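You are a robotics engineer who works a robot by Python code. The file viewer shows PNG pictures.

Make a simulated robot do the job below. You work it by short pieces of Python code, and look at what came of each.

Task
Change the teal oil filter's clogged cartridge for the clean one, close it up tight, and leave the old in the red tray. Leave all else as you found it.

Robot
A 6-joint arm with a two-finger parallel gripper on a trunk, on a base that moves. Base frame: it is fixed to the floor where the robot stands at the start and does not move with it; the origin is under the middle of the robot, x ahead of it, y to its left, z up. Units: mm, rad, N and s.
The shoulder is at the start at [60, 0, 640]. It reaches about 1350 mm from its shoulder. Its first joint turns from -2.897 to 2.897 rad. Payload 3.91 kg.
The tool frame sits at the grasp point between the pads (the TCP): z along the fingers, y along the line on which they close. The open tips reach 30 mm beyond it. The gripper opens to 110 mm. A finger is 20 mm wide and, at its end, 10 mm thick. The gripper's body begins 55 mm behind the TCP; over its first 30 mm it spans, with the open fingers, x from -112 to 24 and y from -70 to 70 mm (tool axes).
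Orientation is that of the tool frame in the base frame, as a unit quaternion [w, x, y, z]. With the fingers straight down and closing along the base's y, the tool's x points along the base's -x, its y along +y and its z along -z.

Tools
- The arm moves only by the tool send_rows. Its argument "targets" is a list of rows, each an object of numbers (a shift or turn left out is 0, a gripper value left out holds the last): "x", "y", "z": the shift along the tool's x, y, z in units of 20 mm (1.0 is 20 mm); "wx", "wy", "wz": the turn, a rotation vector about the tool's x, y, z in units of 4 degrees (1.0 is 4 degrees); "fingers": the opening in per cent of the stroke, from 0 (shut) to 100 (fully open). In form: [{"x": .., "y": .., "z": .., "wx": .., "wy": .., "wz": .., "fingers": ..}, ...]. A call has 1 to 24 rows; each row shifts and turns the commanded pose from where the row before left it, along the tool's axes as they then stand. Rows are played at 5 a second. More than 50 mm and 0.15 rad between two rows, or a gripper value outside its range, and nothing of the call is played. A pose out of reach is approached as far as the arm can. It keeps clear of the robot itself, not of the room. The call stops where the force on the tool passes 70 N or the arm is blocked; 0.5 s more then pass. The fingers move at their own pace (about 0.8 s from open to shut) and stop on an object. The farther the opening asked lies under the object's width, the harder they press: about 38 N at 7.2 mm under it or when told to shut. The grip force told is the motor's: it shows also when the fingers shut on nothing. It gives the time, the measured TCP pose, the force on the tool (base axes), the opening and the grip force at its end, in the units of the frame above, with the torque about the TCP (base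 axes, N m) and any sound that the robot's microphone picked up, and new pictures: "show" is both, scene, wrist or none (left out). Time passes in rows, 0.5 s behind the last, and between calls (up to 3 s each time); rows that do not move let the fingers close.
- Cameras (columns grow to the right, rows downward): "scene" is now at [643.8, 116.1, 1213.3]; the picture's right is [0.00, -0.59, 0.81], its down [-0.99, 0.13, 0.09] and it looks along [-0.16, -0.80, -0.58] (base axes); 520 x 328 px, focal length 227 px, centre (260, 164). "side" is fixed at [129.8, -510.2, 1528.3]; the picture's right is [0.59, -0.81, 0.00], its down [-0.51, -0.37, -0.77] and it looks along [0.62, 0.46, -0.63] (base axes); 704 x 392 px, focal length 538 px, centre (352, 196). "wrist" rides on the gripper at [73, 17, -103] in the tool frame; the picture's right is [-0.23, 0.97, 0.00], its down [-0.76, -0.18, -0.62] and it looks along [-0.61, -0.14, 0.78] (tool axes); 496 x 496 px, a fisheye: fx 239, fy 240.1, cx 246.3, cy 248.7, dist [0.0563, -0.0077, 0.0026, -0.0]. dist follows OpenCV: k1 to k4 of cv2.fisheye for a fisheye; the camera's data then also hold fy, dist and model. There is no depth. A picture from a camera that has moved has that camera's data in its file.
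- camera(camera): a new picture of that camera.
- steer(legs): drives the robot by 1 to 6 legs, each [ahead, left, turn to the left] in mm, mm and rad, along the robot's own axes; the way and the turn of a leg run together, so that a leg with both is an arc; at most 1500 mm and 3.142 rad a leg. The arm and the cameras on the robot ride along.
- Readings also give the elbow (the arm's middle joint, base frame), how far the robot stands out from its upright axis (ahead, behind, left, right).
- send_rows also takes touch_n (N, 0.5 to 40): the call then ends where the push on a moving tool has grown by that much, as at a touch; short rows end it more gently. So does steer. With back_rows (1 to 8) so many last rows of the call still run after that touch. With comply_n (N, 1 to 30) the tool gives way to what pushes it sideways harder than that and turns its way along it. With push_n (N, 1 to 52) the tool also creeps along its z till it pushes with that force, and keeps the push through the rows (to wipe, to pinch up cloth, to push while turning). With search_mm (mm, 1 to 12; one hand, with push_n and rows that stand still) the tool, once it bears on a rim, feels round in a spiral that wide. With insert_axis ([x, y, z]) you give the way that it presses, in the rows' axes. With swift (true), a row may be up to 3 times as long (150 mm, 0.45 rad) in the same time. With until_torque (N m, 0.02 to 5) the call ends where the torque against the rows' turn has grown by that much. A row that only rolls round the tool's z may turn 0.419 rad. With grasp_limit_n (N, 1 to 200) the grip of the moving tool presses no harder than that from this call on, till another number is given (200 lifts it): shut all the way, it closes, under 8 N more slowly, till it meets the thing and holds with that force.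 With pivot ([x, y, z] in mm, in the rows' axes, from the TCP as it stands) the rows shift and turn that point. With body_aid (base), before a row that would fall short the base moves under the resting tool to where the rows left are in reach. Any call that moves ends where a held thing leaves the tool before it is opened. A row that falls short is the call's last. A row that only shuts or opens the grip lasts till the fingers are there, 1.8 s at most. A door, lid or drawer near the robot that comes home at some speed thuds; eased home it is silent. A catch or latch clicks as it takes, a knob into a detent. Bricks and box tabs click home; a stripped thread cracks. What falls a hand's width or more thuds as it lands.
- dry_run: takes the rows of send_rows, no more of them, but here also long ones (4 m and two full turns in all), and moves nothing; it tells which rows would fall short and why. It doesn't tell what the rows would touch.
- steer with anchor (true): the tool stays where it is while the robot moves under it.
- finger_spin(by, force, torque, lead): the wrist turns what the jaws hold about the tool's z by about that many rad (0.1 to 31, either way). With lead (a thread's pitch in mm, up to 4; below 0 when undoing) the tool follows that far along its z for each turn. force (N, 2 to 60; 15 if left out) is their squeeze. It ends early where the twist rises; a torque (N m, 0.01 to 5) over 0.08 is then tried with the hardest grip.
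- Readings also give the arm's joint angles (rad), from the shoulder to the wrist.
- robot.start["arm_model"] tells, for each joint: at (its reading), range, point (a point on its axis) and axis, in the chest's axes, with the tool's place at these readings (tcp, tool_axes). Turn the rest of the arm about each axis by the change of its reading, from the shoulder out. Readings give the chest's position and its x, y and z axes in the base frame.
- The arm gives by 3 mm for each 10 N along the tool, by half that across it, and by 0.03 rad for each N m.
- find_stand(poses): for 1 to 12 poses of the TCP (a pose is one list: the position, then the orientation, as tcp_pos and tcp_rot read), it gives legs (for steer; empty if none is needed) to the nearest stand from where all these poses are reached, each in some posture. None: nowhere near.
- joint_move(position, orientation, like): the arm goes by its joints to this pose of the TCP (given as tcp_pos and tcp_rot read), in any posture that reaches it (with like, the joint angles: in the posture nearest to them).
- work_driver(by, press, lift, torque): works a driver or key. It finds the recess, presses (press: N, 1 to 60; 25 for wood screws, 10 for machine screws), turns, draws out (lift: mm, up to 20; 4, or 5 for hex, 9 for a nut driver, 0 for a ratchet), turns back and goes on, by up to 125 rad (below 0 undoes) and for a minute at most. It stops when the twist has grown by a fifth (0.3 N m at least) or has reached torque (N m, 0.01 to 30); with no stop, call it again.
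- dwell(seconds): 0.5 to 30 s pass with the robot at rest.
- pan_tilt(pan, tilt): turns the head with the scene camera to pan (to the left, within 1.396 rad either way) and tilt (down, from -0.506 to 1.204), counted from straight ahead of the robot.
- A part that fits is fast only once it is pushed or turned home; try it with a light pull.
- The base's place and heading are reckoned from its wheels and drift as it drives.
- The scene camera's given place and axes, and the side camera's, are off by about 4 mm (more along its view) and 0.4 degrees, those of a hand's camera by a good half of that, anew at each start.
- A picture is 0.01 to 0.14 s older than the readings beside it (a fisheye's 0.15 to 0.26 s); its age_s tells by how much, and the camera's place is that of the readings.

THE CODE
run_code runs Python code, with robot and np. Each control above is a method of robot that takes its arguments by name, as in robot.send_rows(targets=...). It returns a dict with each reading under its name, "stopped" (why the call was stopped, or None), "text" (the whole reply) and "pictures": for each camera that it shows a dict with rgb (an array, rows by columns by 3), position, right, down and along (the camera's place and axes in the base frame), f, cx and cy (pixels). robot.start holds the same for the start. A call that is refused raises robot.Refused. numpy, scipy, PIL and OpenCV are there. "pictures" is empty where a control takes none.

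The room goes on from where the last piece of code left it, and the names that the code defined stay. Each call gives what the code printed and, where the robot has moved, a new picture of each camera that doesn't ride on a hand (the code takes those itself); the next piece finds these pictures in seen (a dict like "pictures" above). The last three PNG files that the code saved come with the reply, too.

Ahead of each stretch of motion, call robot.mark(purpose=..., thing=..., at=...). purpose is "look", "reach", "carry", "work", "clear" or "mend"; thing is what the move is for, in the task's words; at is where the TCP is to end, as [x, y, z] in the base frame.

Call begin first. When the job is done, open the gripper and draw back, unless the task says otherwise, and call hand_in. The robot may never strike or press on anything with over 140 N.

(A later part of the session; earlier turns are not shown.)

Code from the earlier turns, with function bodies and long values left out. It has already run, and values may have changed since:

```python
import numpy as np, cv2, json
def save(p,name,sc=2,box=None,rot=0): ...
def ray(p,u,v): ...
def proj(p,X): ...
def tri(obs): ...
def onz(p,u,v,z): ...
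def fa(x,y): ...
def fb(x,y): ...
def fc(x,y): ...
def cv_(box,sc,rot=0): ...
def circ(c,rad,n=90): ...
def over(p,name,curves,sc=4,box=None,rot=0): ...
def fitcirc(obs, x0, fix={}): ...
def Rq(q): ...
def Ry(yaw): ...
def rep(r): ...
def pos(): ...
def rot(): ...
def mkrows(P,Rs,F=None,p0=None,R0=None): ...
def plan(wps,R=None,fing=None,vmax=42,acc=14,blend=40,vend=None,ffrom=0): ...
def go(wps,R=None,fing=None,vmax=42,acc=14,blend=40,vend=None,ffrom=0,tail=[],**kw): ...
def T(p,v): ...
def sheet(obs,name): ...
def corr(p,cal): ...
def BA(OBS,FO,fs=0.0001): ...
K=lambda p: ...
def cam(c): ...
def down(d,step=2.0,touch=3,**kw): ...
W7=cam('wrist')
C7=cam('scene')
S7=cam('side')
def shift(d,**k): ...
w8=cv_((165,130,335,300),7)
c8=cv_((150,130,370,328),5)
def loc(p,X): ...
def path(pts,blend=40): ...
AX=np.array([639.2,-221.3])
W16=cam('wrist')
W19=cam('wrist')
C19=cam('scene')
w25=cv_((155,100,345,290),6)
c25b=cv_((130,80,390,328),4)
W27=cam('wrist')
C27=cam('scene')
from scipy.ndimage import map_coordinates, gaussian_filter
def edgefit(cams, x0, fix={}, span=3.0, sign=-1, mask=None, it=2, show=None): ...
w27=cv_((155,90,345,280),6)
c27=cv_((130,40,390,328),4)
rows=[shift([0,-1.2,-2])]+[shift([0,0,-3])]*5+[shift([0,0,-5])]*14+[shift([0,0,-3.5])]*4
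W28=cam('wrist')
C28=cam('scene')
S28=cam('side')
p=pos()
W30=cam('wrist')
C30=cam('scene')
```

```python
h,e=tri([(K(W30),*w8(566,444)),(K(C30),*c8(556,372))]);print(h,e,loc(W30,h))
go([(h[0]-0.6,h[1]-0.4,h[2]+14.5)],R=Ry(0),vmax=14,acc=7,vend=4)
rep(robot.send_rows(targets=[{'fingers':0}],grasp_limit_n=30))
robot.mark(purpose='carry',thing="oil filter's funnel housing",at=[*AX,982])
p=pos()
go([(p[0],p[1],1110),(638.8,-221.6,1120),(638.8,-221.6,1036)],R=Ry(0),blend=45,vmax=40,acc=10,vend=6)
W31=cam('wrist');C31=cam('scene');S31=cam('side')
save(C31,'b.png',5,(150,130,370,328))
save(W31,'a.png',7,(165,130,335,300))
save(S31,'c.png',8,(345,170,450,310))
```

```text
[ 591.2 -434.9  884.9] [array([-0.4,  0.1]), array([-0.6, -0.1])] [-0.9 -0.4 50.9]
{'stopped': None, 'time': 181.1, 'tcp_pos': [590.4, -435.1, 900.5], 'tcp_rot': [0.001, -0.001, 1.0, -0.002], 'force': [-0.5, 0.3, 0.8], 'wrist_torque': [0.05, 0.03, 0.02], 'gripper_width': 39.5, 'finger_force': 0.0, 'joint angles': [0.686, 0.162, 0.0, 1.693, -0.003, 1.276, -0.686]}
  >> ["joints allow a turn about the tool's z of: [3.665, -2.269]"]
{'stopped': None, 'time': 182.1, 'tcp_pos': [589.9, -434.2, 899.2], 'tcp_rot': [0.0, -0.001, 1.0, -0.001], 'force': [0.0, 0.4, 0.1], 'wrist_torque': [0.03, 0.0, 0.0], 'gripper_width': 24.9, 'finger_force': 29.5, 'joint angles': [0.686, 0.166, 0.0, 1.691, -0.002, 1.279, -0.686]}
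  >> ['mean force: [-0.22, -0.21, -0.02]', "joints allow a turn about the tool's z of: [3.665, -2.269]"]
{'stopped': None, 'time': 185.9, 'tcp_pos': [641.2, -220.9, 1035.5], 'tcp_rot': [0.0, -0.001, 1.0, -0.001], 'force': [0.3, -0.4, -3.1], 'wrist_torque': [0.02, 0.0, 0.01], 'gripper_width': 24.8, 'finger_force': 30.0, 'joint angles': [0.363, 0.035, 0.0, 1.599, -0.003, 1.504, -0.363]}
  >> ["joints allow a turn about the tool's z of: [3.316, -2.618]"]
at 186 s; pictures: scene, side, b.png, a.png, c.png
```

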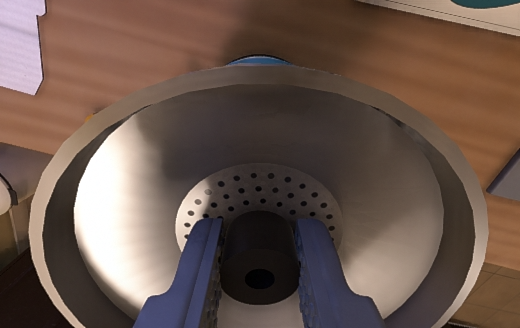

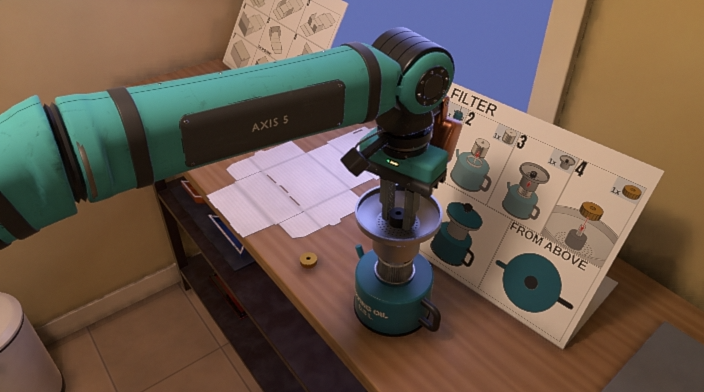

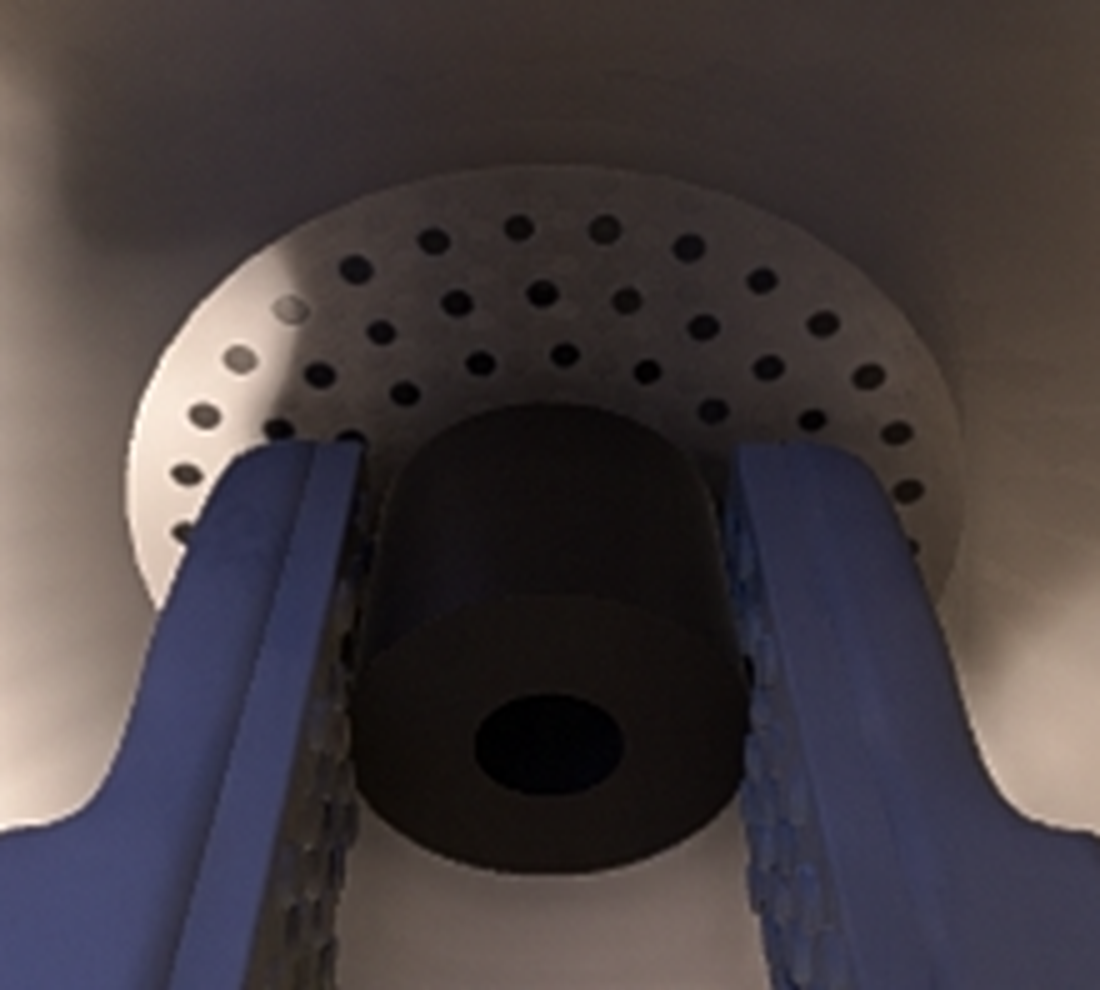

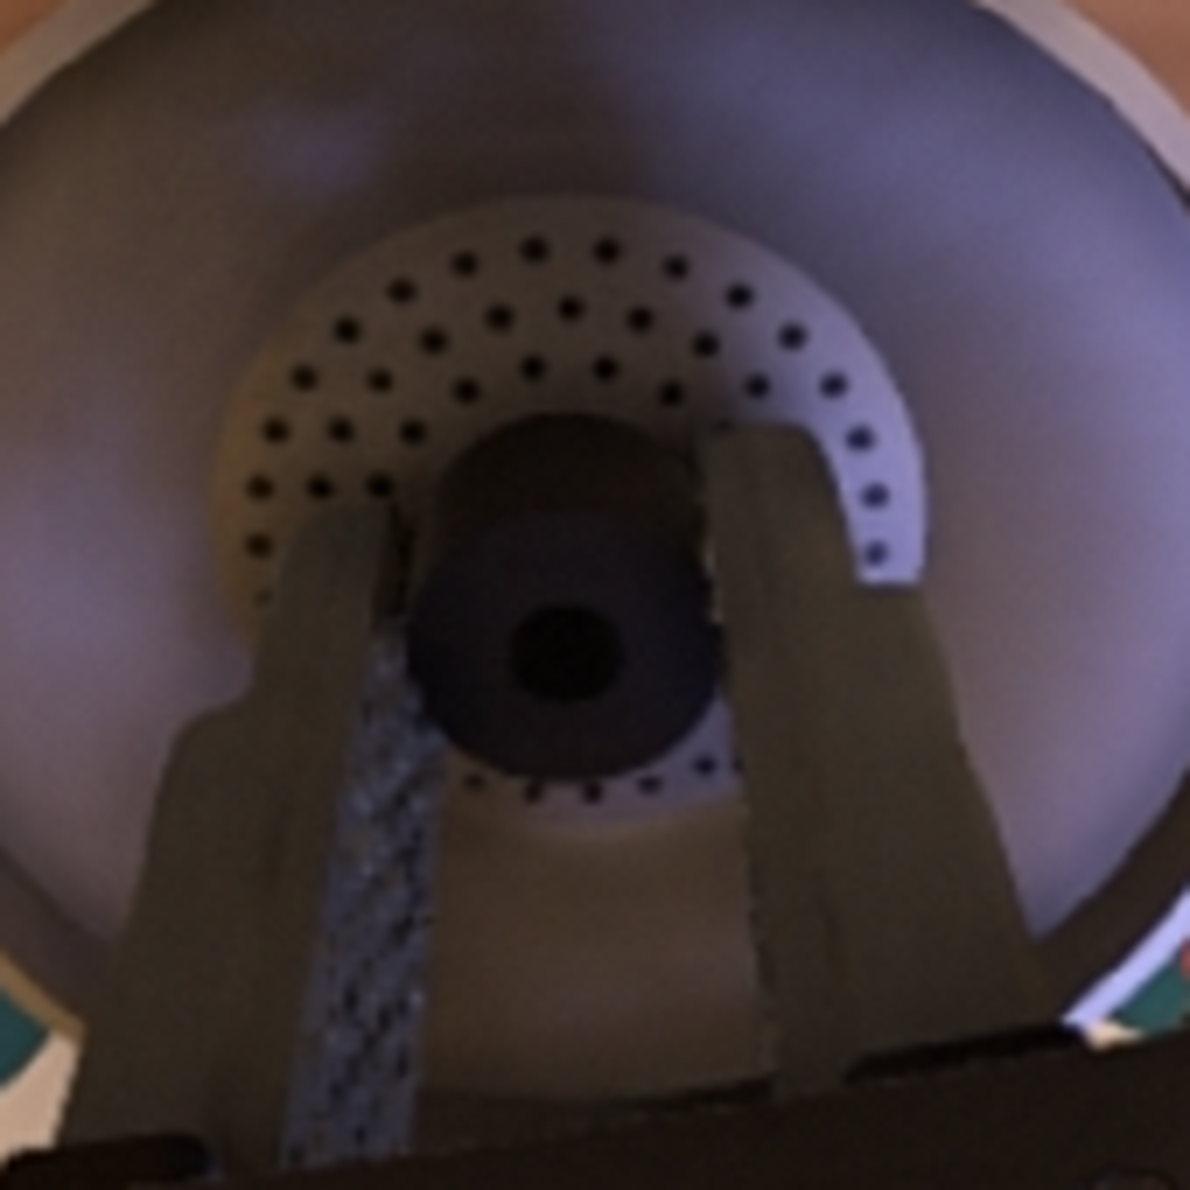

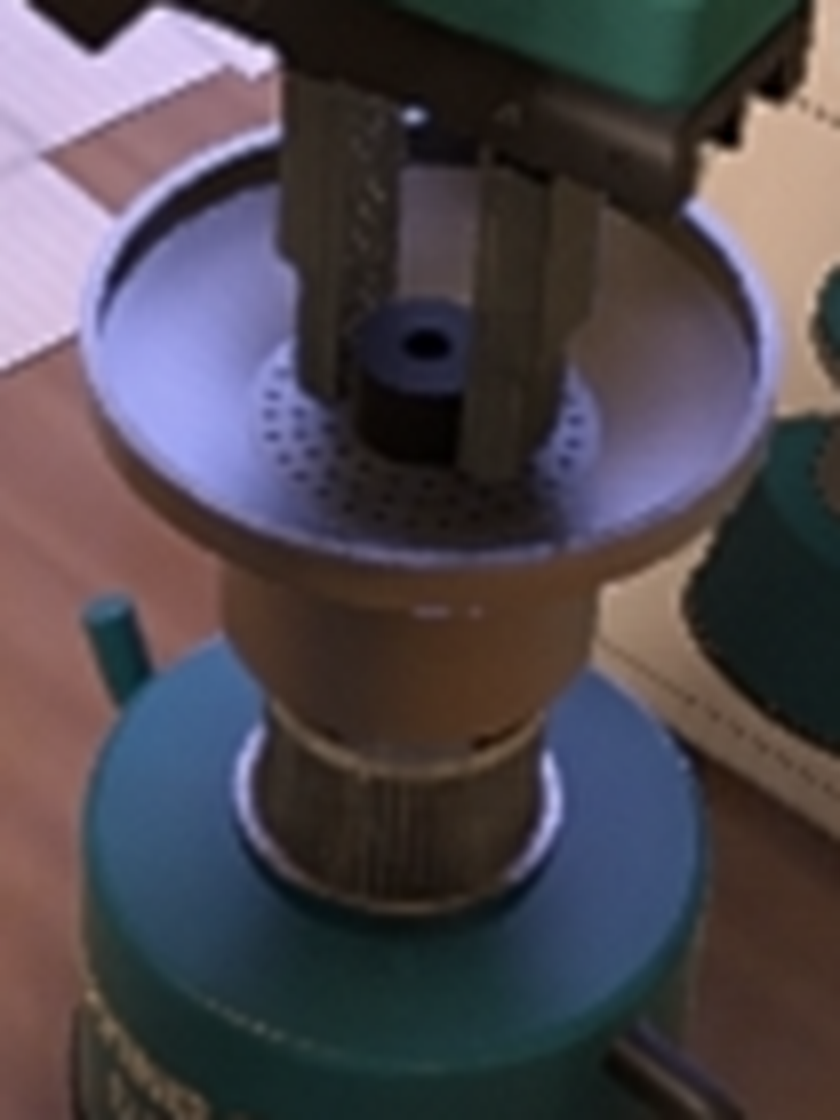

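```python
h,e=tri([(K(W31),*w8(566,652)),(K(C31),*c8(549,745))]);print(h,e,loc(W31,h))
print('rim',edgefit([(K(W31),range(110,240,8)),(K(C31),list(range(-60,-15,6))+list(range(20,60,6)))],[h[0],h[1],h[2]+3,62.8],span=4,sign=0))
for W,C in ((W31,C31),(W27,C27),(W7,C7),(W19,C19)):
    print('foot',edgefit([(K(W),range(150,195,4)),(K(C),range(-22,23,4))],[639.7,-221,822,63],{2:822},span=3,sign=1))
```

```text
[ 640.8 -219.7 1021.8] [array([-1.2,  0.2]), array([-2.1, -0.3])] [ 0.4  1.2 13.7]
rim (array([ 640.9, -219.7, 1025.2,   62.3]), 0.37, 26)
foot (array([ 639.1, -222.7,  822. ,   62.8]), 0.95, 16)
foot (array([ 641.3, -221.1,  822. ,   62.6]), 1.56, 24)
foot (array([ 640.1, -218.7,  822. ,   63.4]), 1.1, 22)
foot (array([ 639.2, -223.6,  822. ,   63.2]), 0.78, 23)
at 186 s; pictures: none, as the robot has not moved
```

```python
rows=[shift([-1.3,-1.2,-3])]+[shift([0,0,-3.5])]*5+[shift([0,0,-5])]*5+[shift([0,0,-2.5])]*8
rep(robot.send_rows(targets=rows,touch_n=6))
W32=cam('wrist');C32=cam('scene');S32=cam('side')
save(np.hstack([S7['rgb'][195:345,340:460],S32['rgb'][195:345,340:460]]),'c.png',5)
save(C32,'b.png',5,(150,130,370,328))
save(W32,'a.png',7,(165,130,335,300))
```

```text
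{'stopped': "stopped in row 11: the force on the tool changed by as much as was asked; the commanded pose now lies on the row's line, as far along as the tool got", 'time': 188.6, 'tcp_pos': [640.2, -222.0, 1001.5], 'tcp_rot': [0.0, -0.001, 1.0, -0.001], 'force': [0.9, 1.1, -1.3], 'wrist_torque': [0.02, 0.01, 0.0], 'gripper_width': 24.8, 'finger_force': 29.3, 'joint angles': [0.367, 0.035, 0.0, 1.662, -0.003, 1.44, -0.365]}
  >> ["joints allow a turn about the tool's z of: [3.316, -2.618]", "stopped in row 11: the force on the tool changed by as much as was asked; the commanded pose now lies on the row's line, as far along as the tool got"]
at 189 s; pictures: scene, side, c.png, b.png, a.png
```

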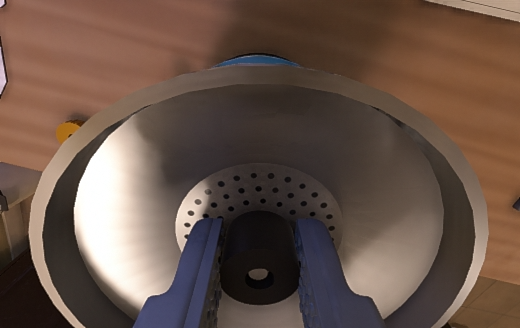

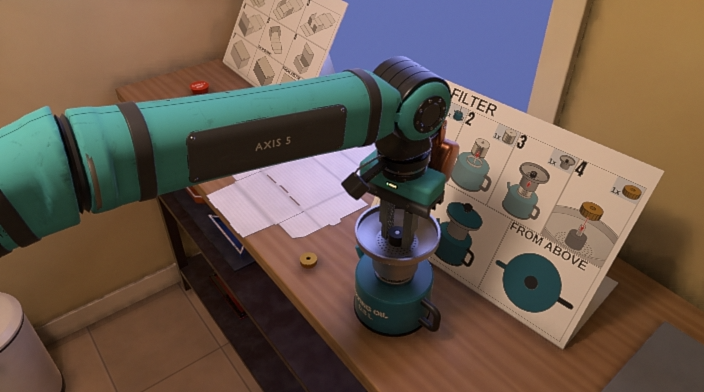

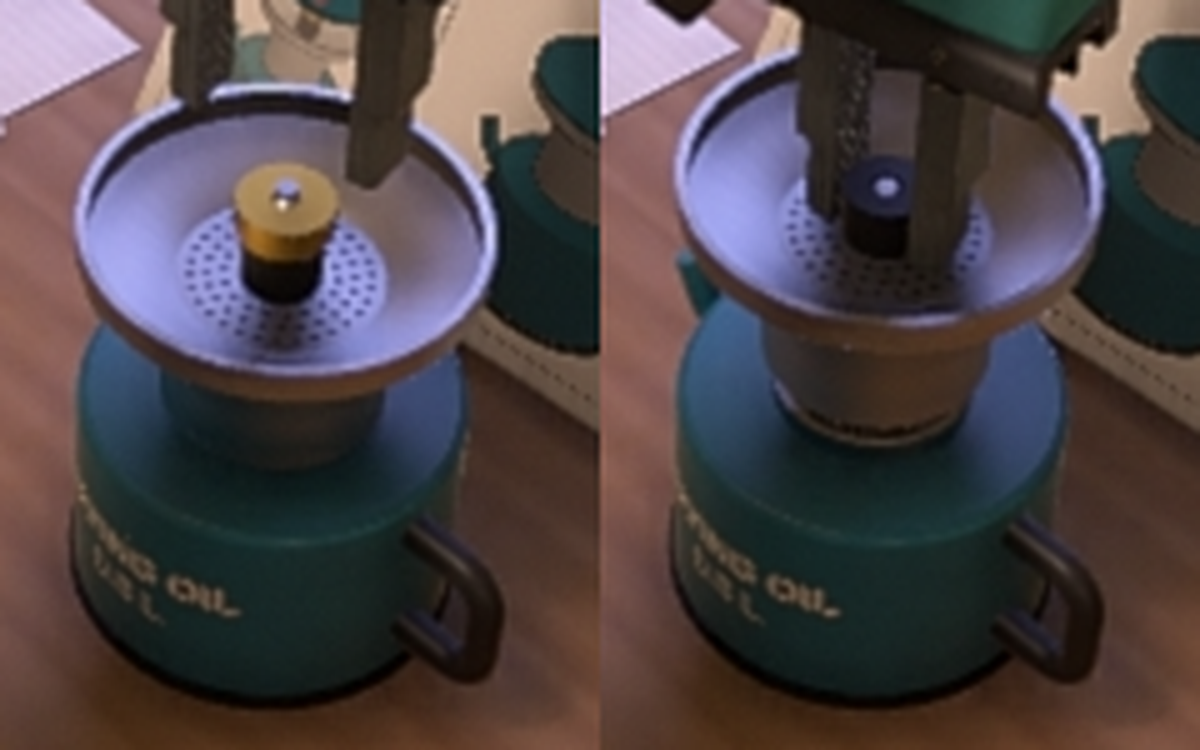

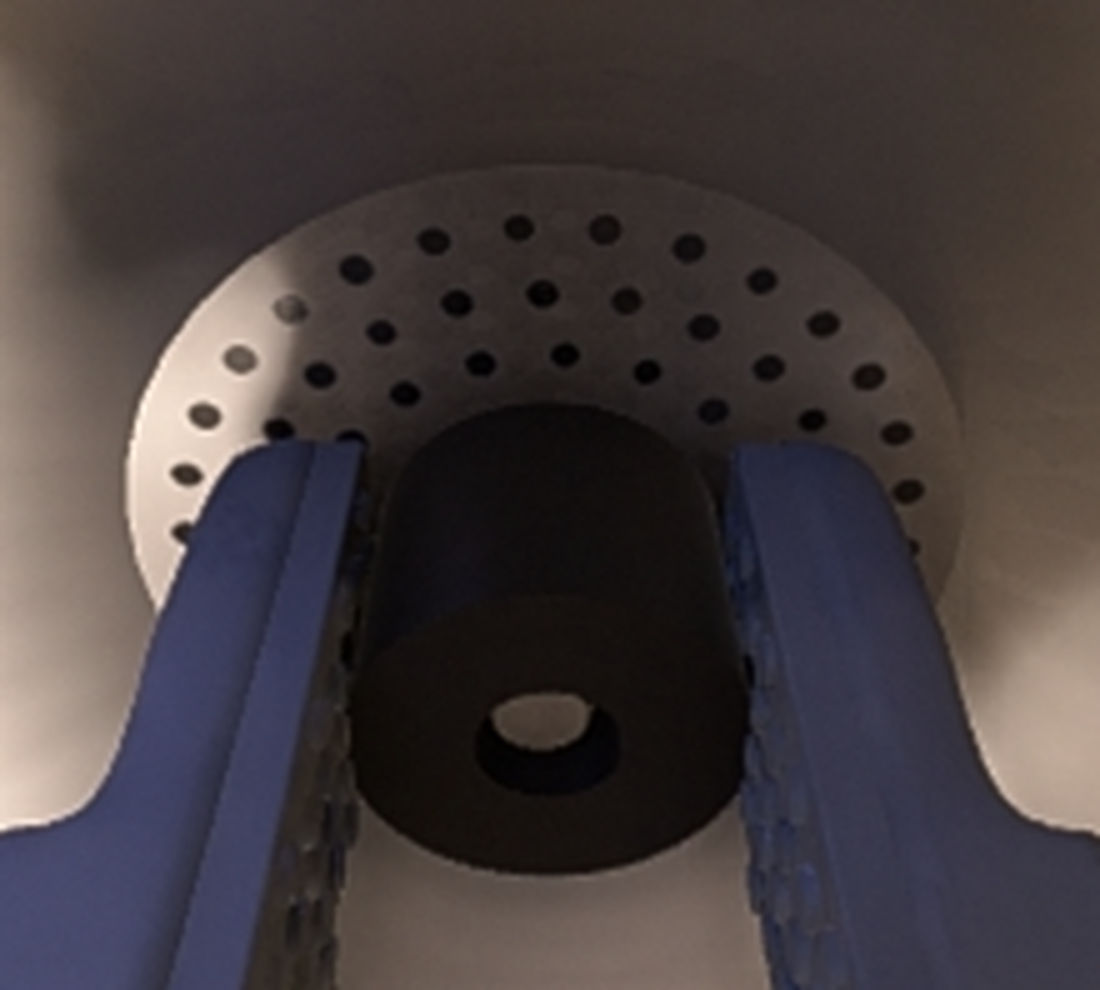

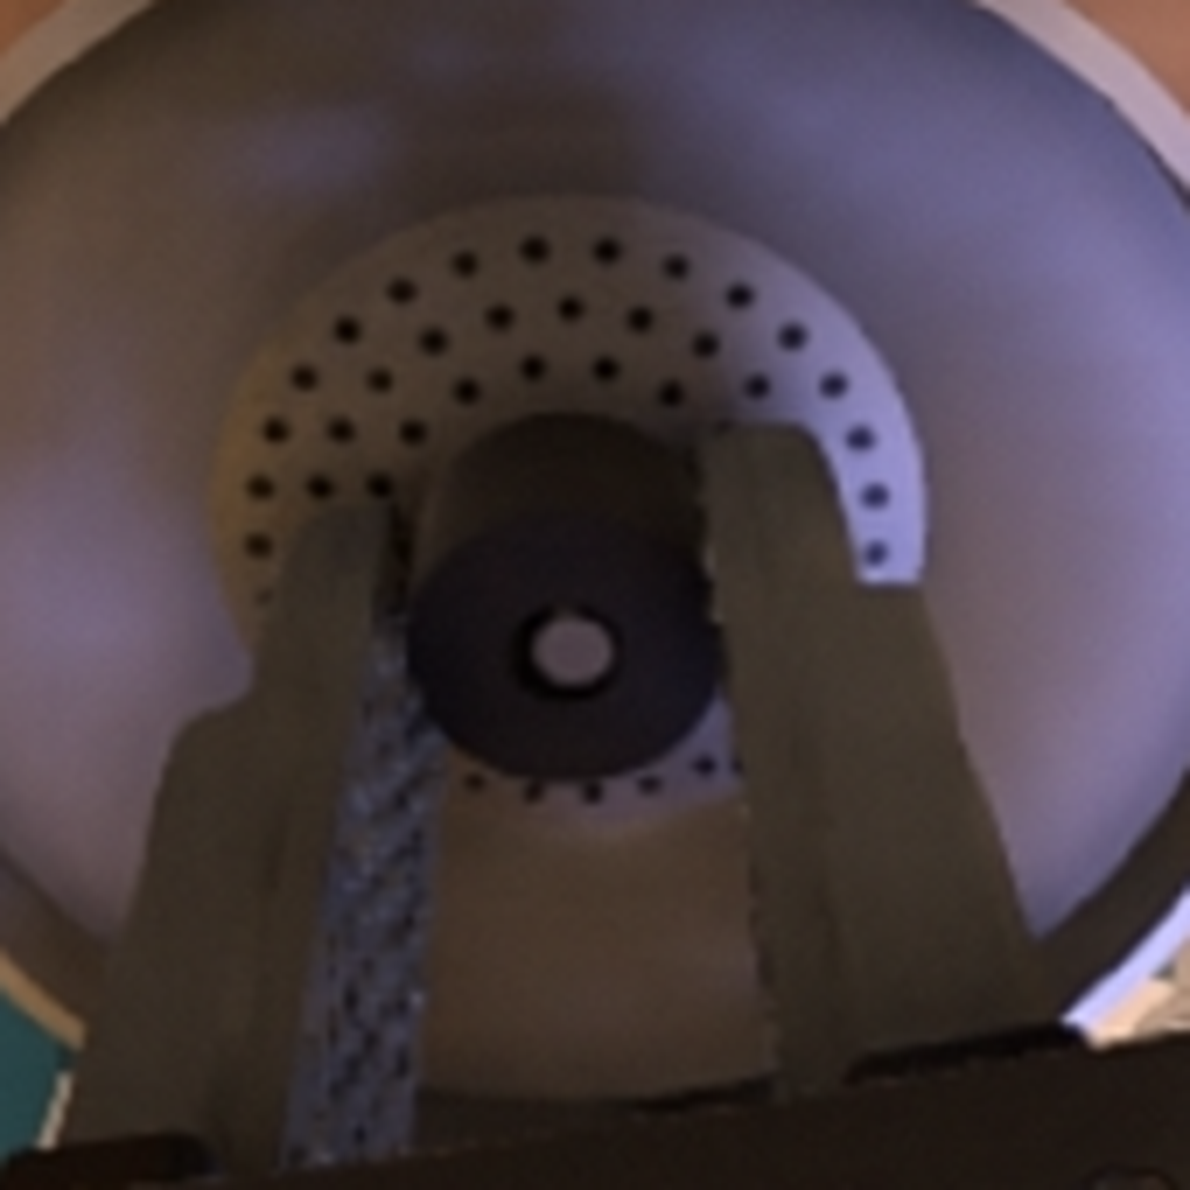

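```python
print(tri([(K(W32),*w8(573,650)),(K(C32),*c8(543,717))]),tri([(K(W32),*w8(566,652)),(K(C32),*c8(549,745))]))
rows=[shift([0.4,0.6,-3])]+[shift([0,0,-3])]*4+[shift([0,0,-2.2])]*7
rep(robot.send_rows(targets=rows,touch_n=9))
W33=cam('wrist');C33=cam('scene');S33=cam('side')
save(np.hstack([S7['rgb'][195:345,340:460],S33['rgb'][195:345,340:460]]),'c.png',5)
save(C33,'b.png',5,(150,130,370,328))
save(np.hstack([W16['rgb'][150:290,190:310],W33['rgb'][150:290,190:310]]),'a.png',6)
```

```text
(array([ 640.2, -220.8,  985.5]), [array([-0.7,  0.1]), array([-1.3, -0.2])]) (array([ 639.4, -221.2,  986.9]), [array([-0.7,  0.1]), array([-1.3, -0.2])])
{'stopped': "stopped in row 11: the force on the tool changed by as much as was asked; the commanded pose now lies on the row's line, as far along as the tool got", 'time': 191.3, 'tcp_pos': [639.5, -221.8, 980.1], 'tcp_rot': [0.0, -0.001, 1.0, -0.001], 'force': [-0.2, -0.4, -1.5], 'wrist_torque': [-0.01, -0.04, -0.02], 'gripper_width': 24.8, 'finger_force': 29.7, 'joint angles': [0.365, 0.038, 0.0, 1.695, -0.003, 1.405, -0.365]}
  >> ["joints allow a turn about the tool's z of: [3.316, -2.618]", "stopped in row 11: the force on the tool changed by as much as was asked; the commanded pose now lies on the row's line, as far along as the tool got"]
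at 191 s; pictures: scene, side, c.png, b.png, a.png
```

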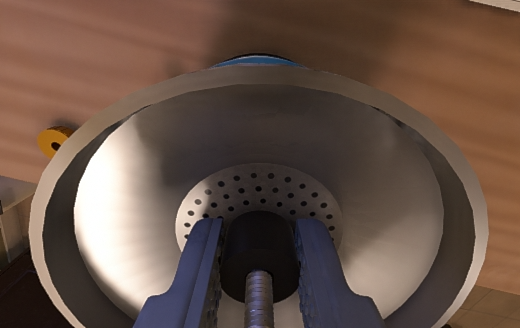

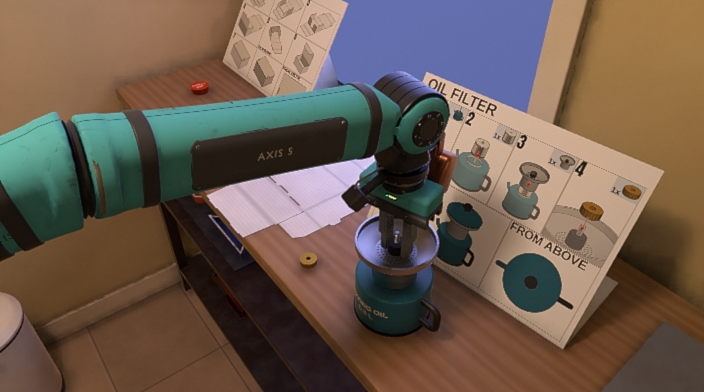

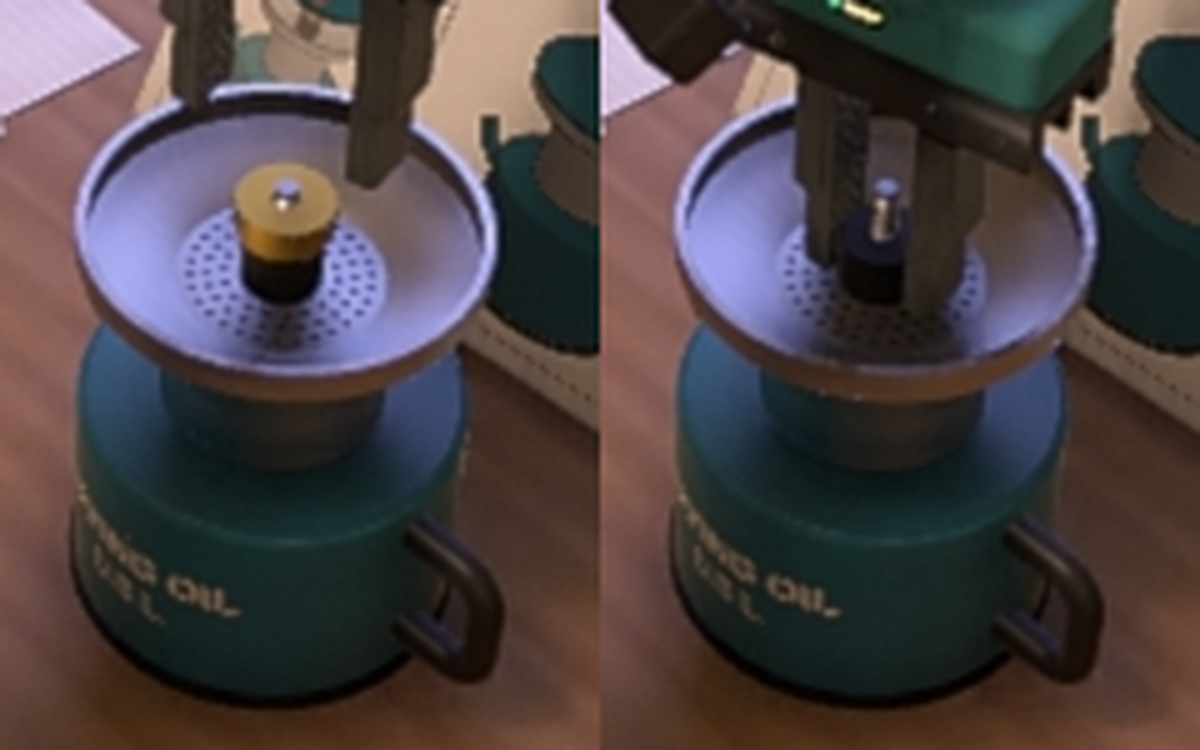

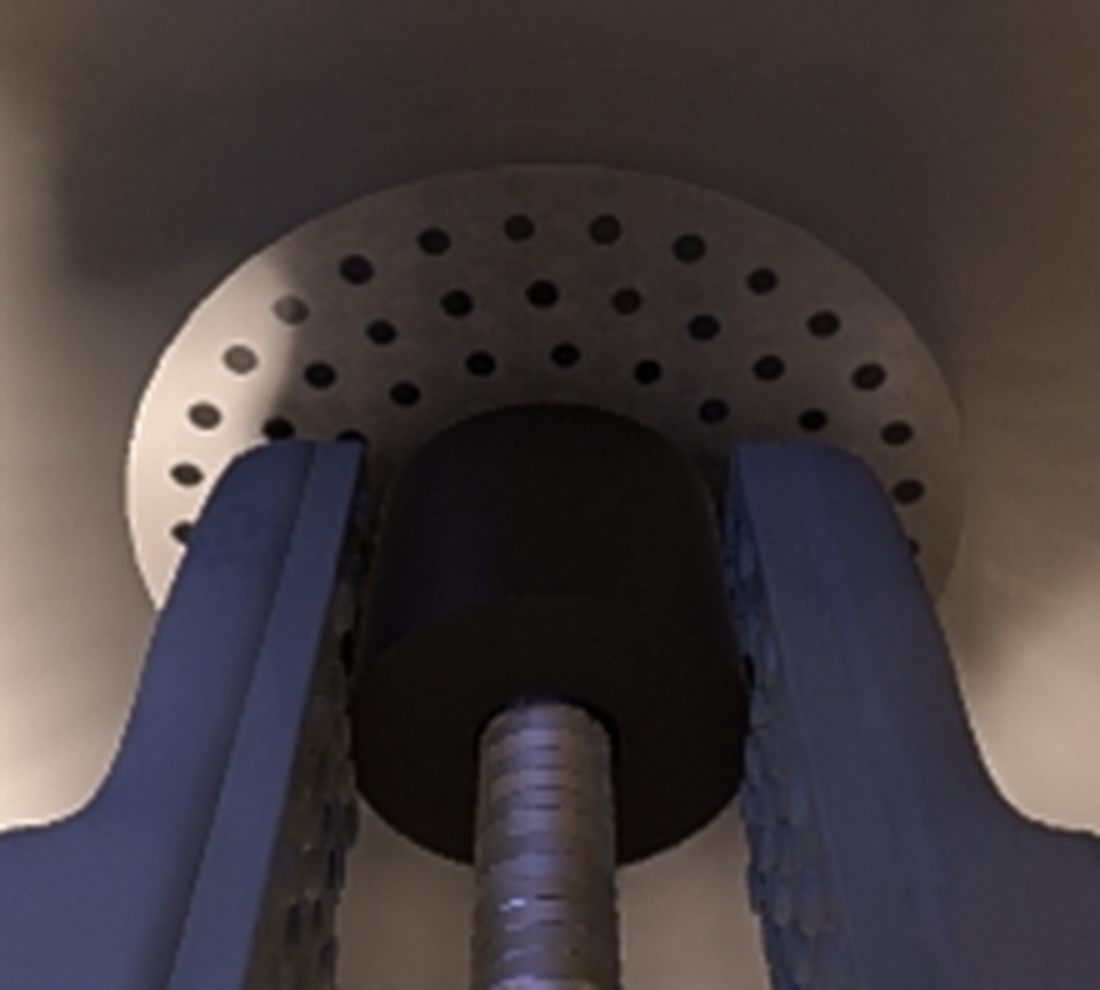

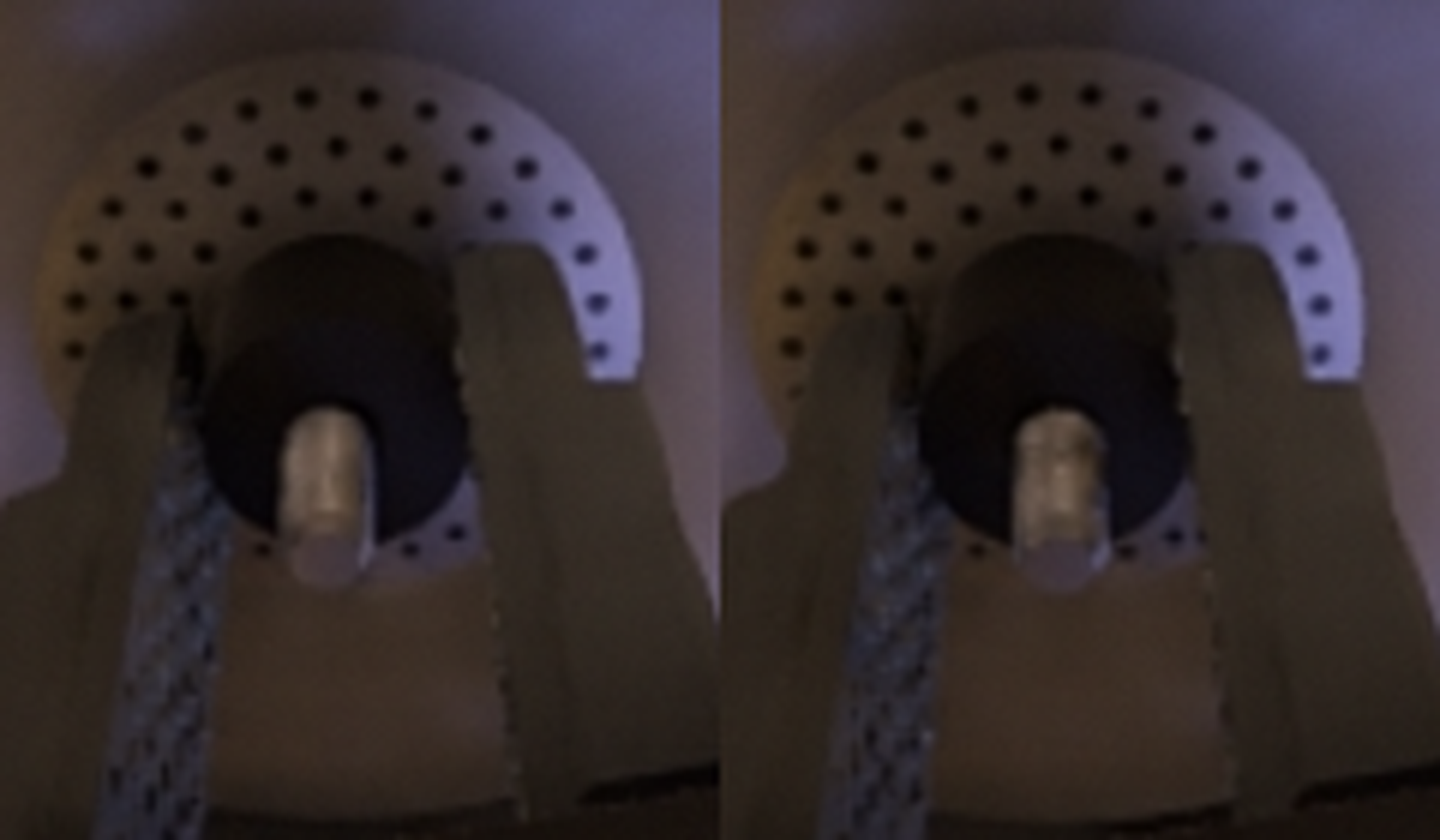

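```python
robot.mark(purpose='clear',thing="oil filter's funnel housing",at=[639,-222,1050])
rep(robot.send_rows(targets=[{'fingers':35}]))
robot.mark(purpose='reach',thing="oil filter's nut",at=[629,-50,854])
p=pos()
go([(p[0],p[1],1062),(629,-50.3,1055),(629,-50.3,882)],R=Ry(0),fing=42,ffrom=4,blend=42,vmax=40,acc=13,vend=8)
W34=cam('wrist');C34=cam('scene');S34=cam('side')
save(C34,'b.png',5,(150,130,370,328))
save(W34,'a.png',7,(165,130,335,300))
```

```text
{'stopped': None, 'time': 191.9, 'tcp_pos': [639.4, -221.5, 979.8], 'tcp_rot': [0.0, -0.001, 1.0, -0.001], 'force': [-1.2, -0.9, 0.6], 'wrist_torque': [0.01, 0.01, 0.01], 'gripper_width': 38.9, 'finger_force': 0.1, 'joint angles': [0.365, 0.038, 0.0, 1.695, -0.003, 1.405, -0.363]}
  >> ['mean force: [0.24, -0.13, -0.73]', "joints allow a turn about the tool's z of: [3.316, -2.618]"]
{'stopped': None, 'time': 195.6, 'tcp_pos': [627.3, -50.4, 883.3], 'tcp_rot': [-0.002, 0.0, 1.0, -0.003], 'force': [0.1, 0.1, 0.4], 'wrist_torque': [0.0, 0.0, 0.02], 'gripper_width': 45.8, 'finger_force': 0.1, 'joint angles': [0.089, -0.016, 0.0, 1.936, -0.003, 1.22, -0.087]}
  >> ["joints allow a turn about the tool's z of: [2.967, -2.793]"]
at 196 s; pictures: scene, side, b.png, a.png
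```

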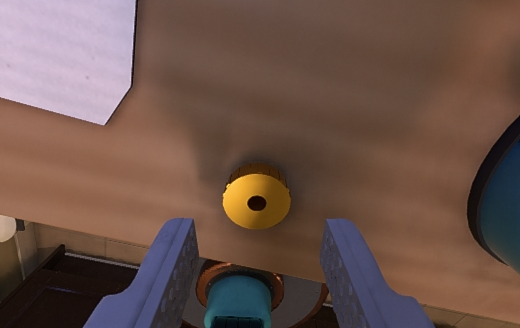

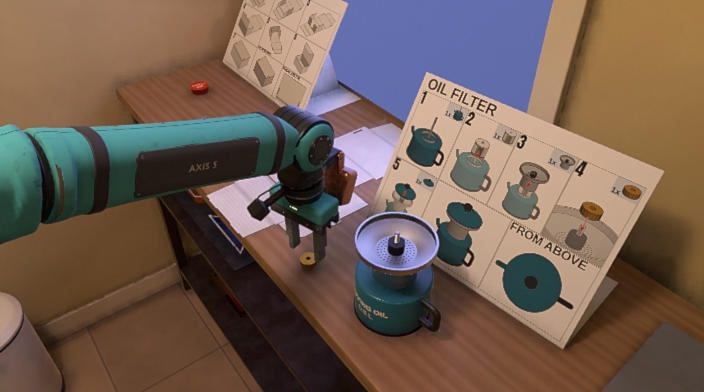

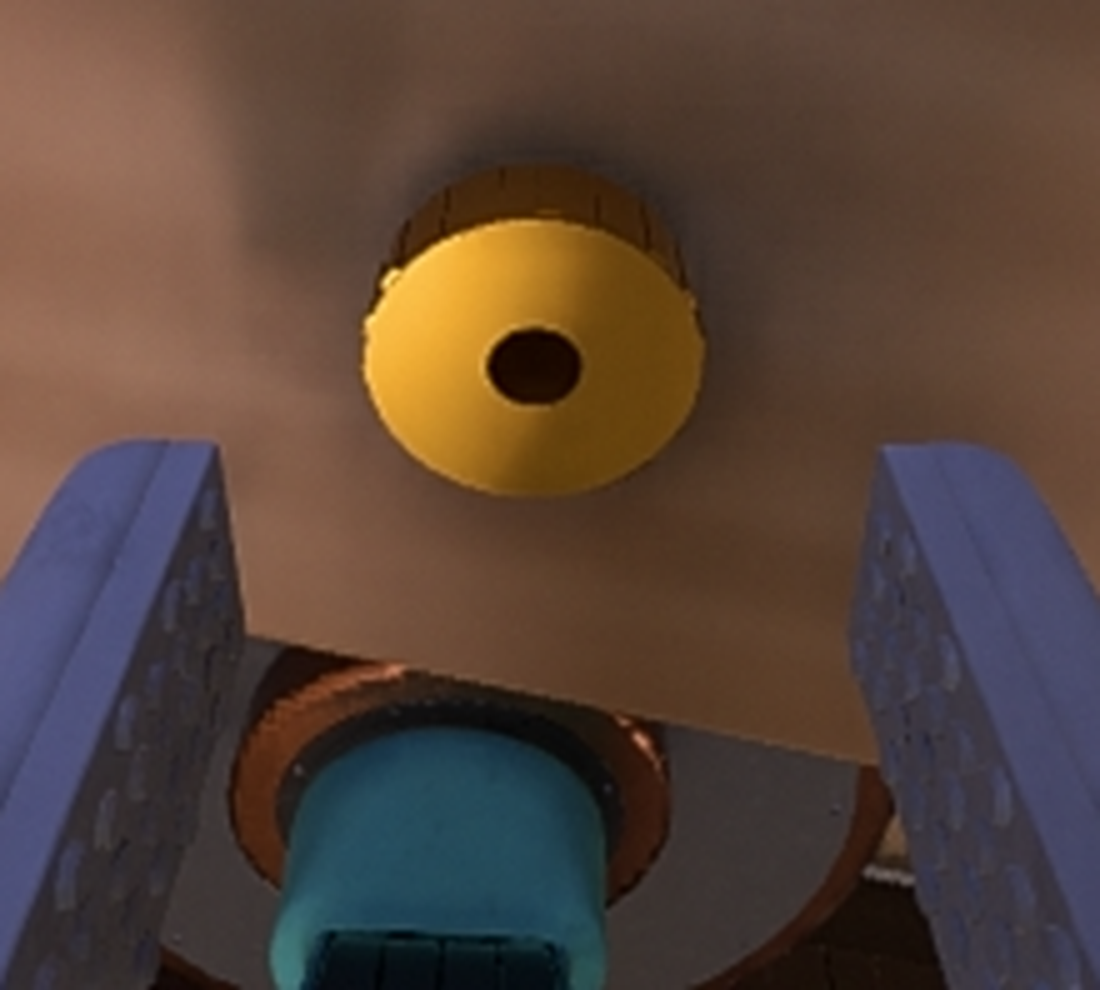

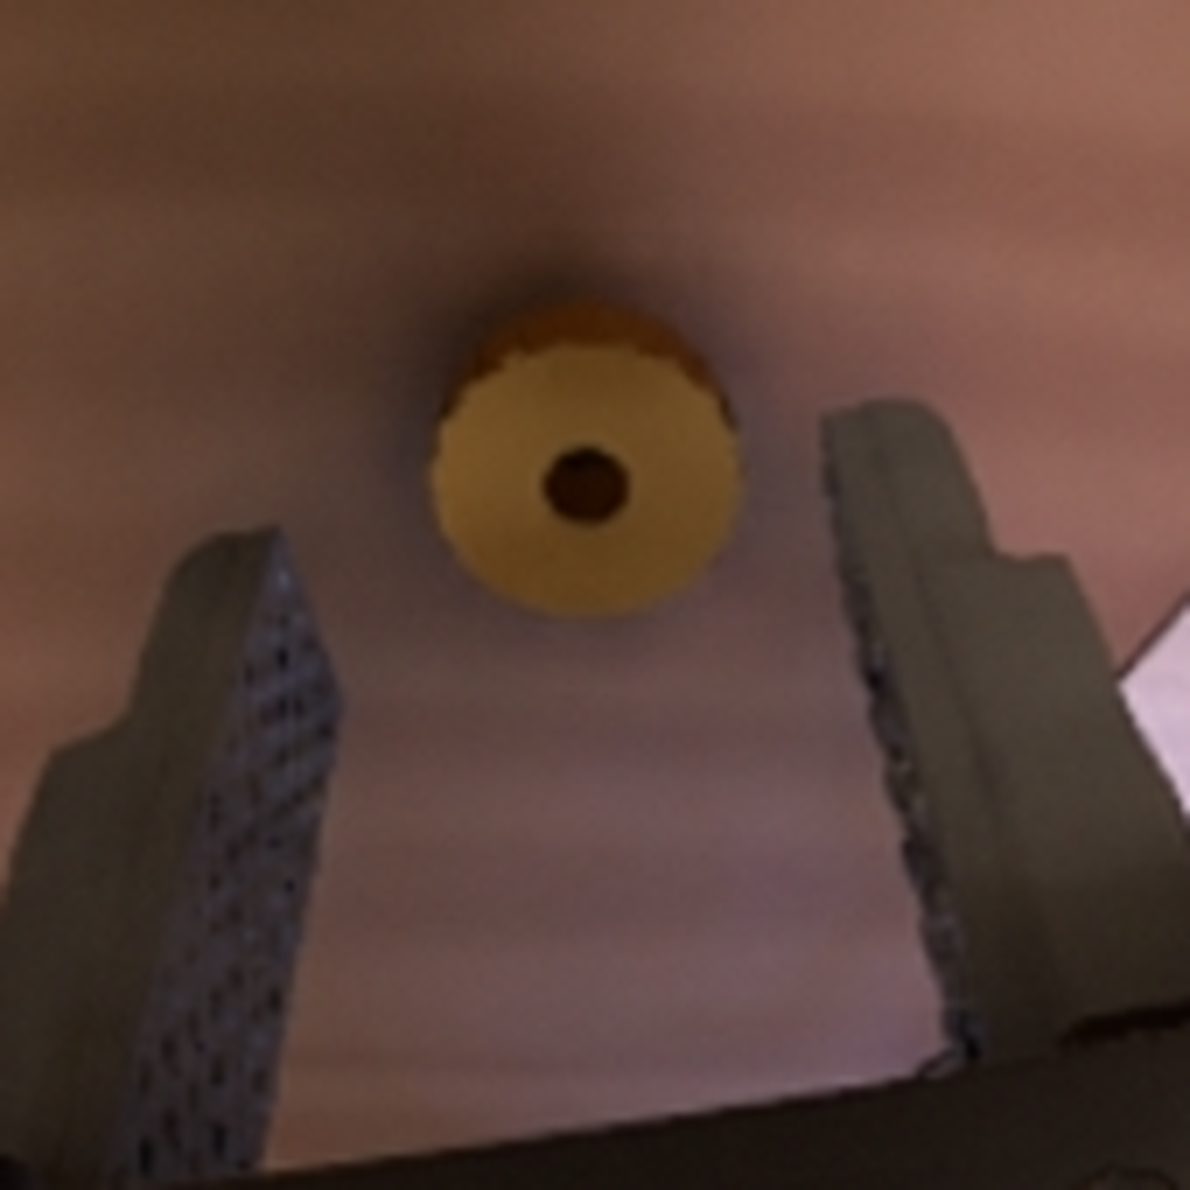

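```python
h,e=tri([(K(W34),*w8(586,485)),(K(C34),*c8(534,366))]);print(h,e,loc(W34,h))
go([(h[0]-0.8,h[1]-0.7,h[2]+20.3)],R=Ry(0),vmax=12,acc=6,vend=3)
rep(robot.send_rows(targets=[{'fingers':0}],grasp_limit_n=22))
robot.mark(purpose='carry',thing="oil filter's nut",at=[*AX,1006])
p=pos()
go([(p[0],p[1],1062),(638.7,-221.8,1068),(638.7,-221.8,1028)],R=Ry(0),blend=45,vmax=40,acc=11,vend=6)
W35=cam('wrist');C35=cam('scene');S35=cam('side')
save(C35,'b.png',5,(150,100,370,328))
save(W35,'a.png',7,(165,130,335,300))
```

```text
[631.1 -48.6 833.8] [array([-0.7,  0.1]), array([-1. , -0.1])] [-4.   2.1 49.5]
{'stopped': None, 'time': 197.2, 'tcp_pos': [632.8, -51.5, 852.8], 'tcp_rot': [-0.001, 0.0, 1.0, 0.003], 'force': [-0.1, 0.2, 0.5], 'wrist_torque': [0.01, -0.03, -0.03], 'gripper_width': 45.8, 'finger_force': 0.0, 'joint angles': [0.091, 0.007, 0.0, 1.969, 0.007, 1.168, -0.093]}
  >> ["joints allow a turn about the tool's z of: [2.967, -2.793]"]
{'stopped': None, 'time': 198.6, 'tcp_pos': [632.7, -51.1, 852.7], 'tcp_rot': [-0.001, 0.0, 1.0, 0.003], 'force': [-0.6, 0.8, 0.0], 'wrist_torque': [0.0, -0.03, 0.0], 'gripper_width': 28.5, 'finger_force': 22.3, 'joint angles': [0.091, 0.005, 0.0, 1.969, 0.007, 1.166, -0.093]}
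  >> ['mean force: [-0.07, 0.14, 0.25]', "joints allow a turn about the tool's z of: [2.967, -2.793]"]
{'stopped': None, 'time': 202.5, 'tcp_pos': [636.8, -220.0, 1029.2], 'tcp_rot': [0.0, 0.0, 1.0, 0.001], 'force': [0.4, -0.3, 0.0], 'wrist_torque': [-0.03, 0.02, -0.02], 'gripper_width': 28.3, 'finger_force': 22.6, 'joint angles': [0.367, 0.031, 0.0, 1.613, 0.002, 1.494, -0.367]}
  >> ["joints allow a turn about the tool's z of: [3.316, -2.618]"]
at 203 s; pictures: scene, side, b.png, a.png
```

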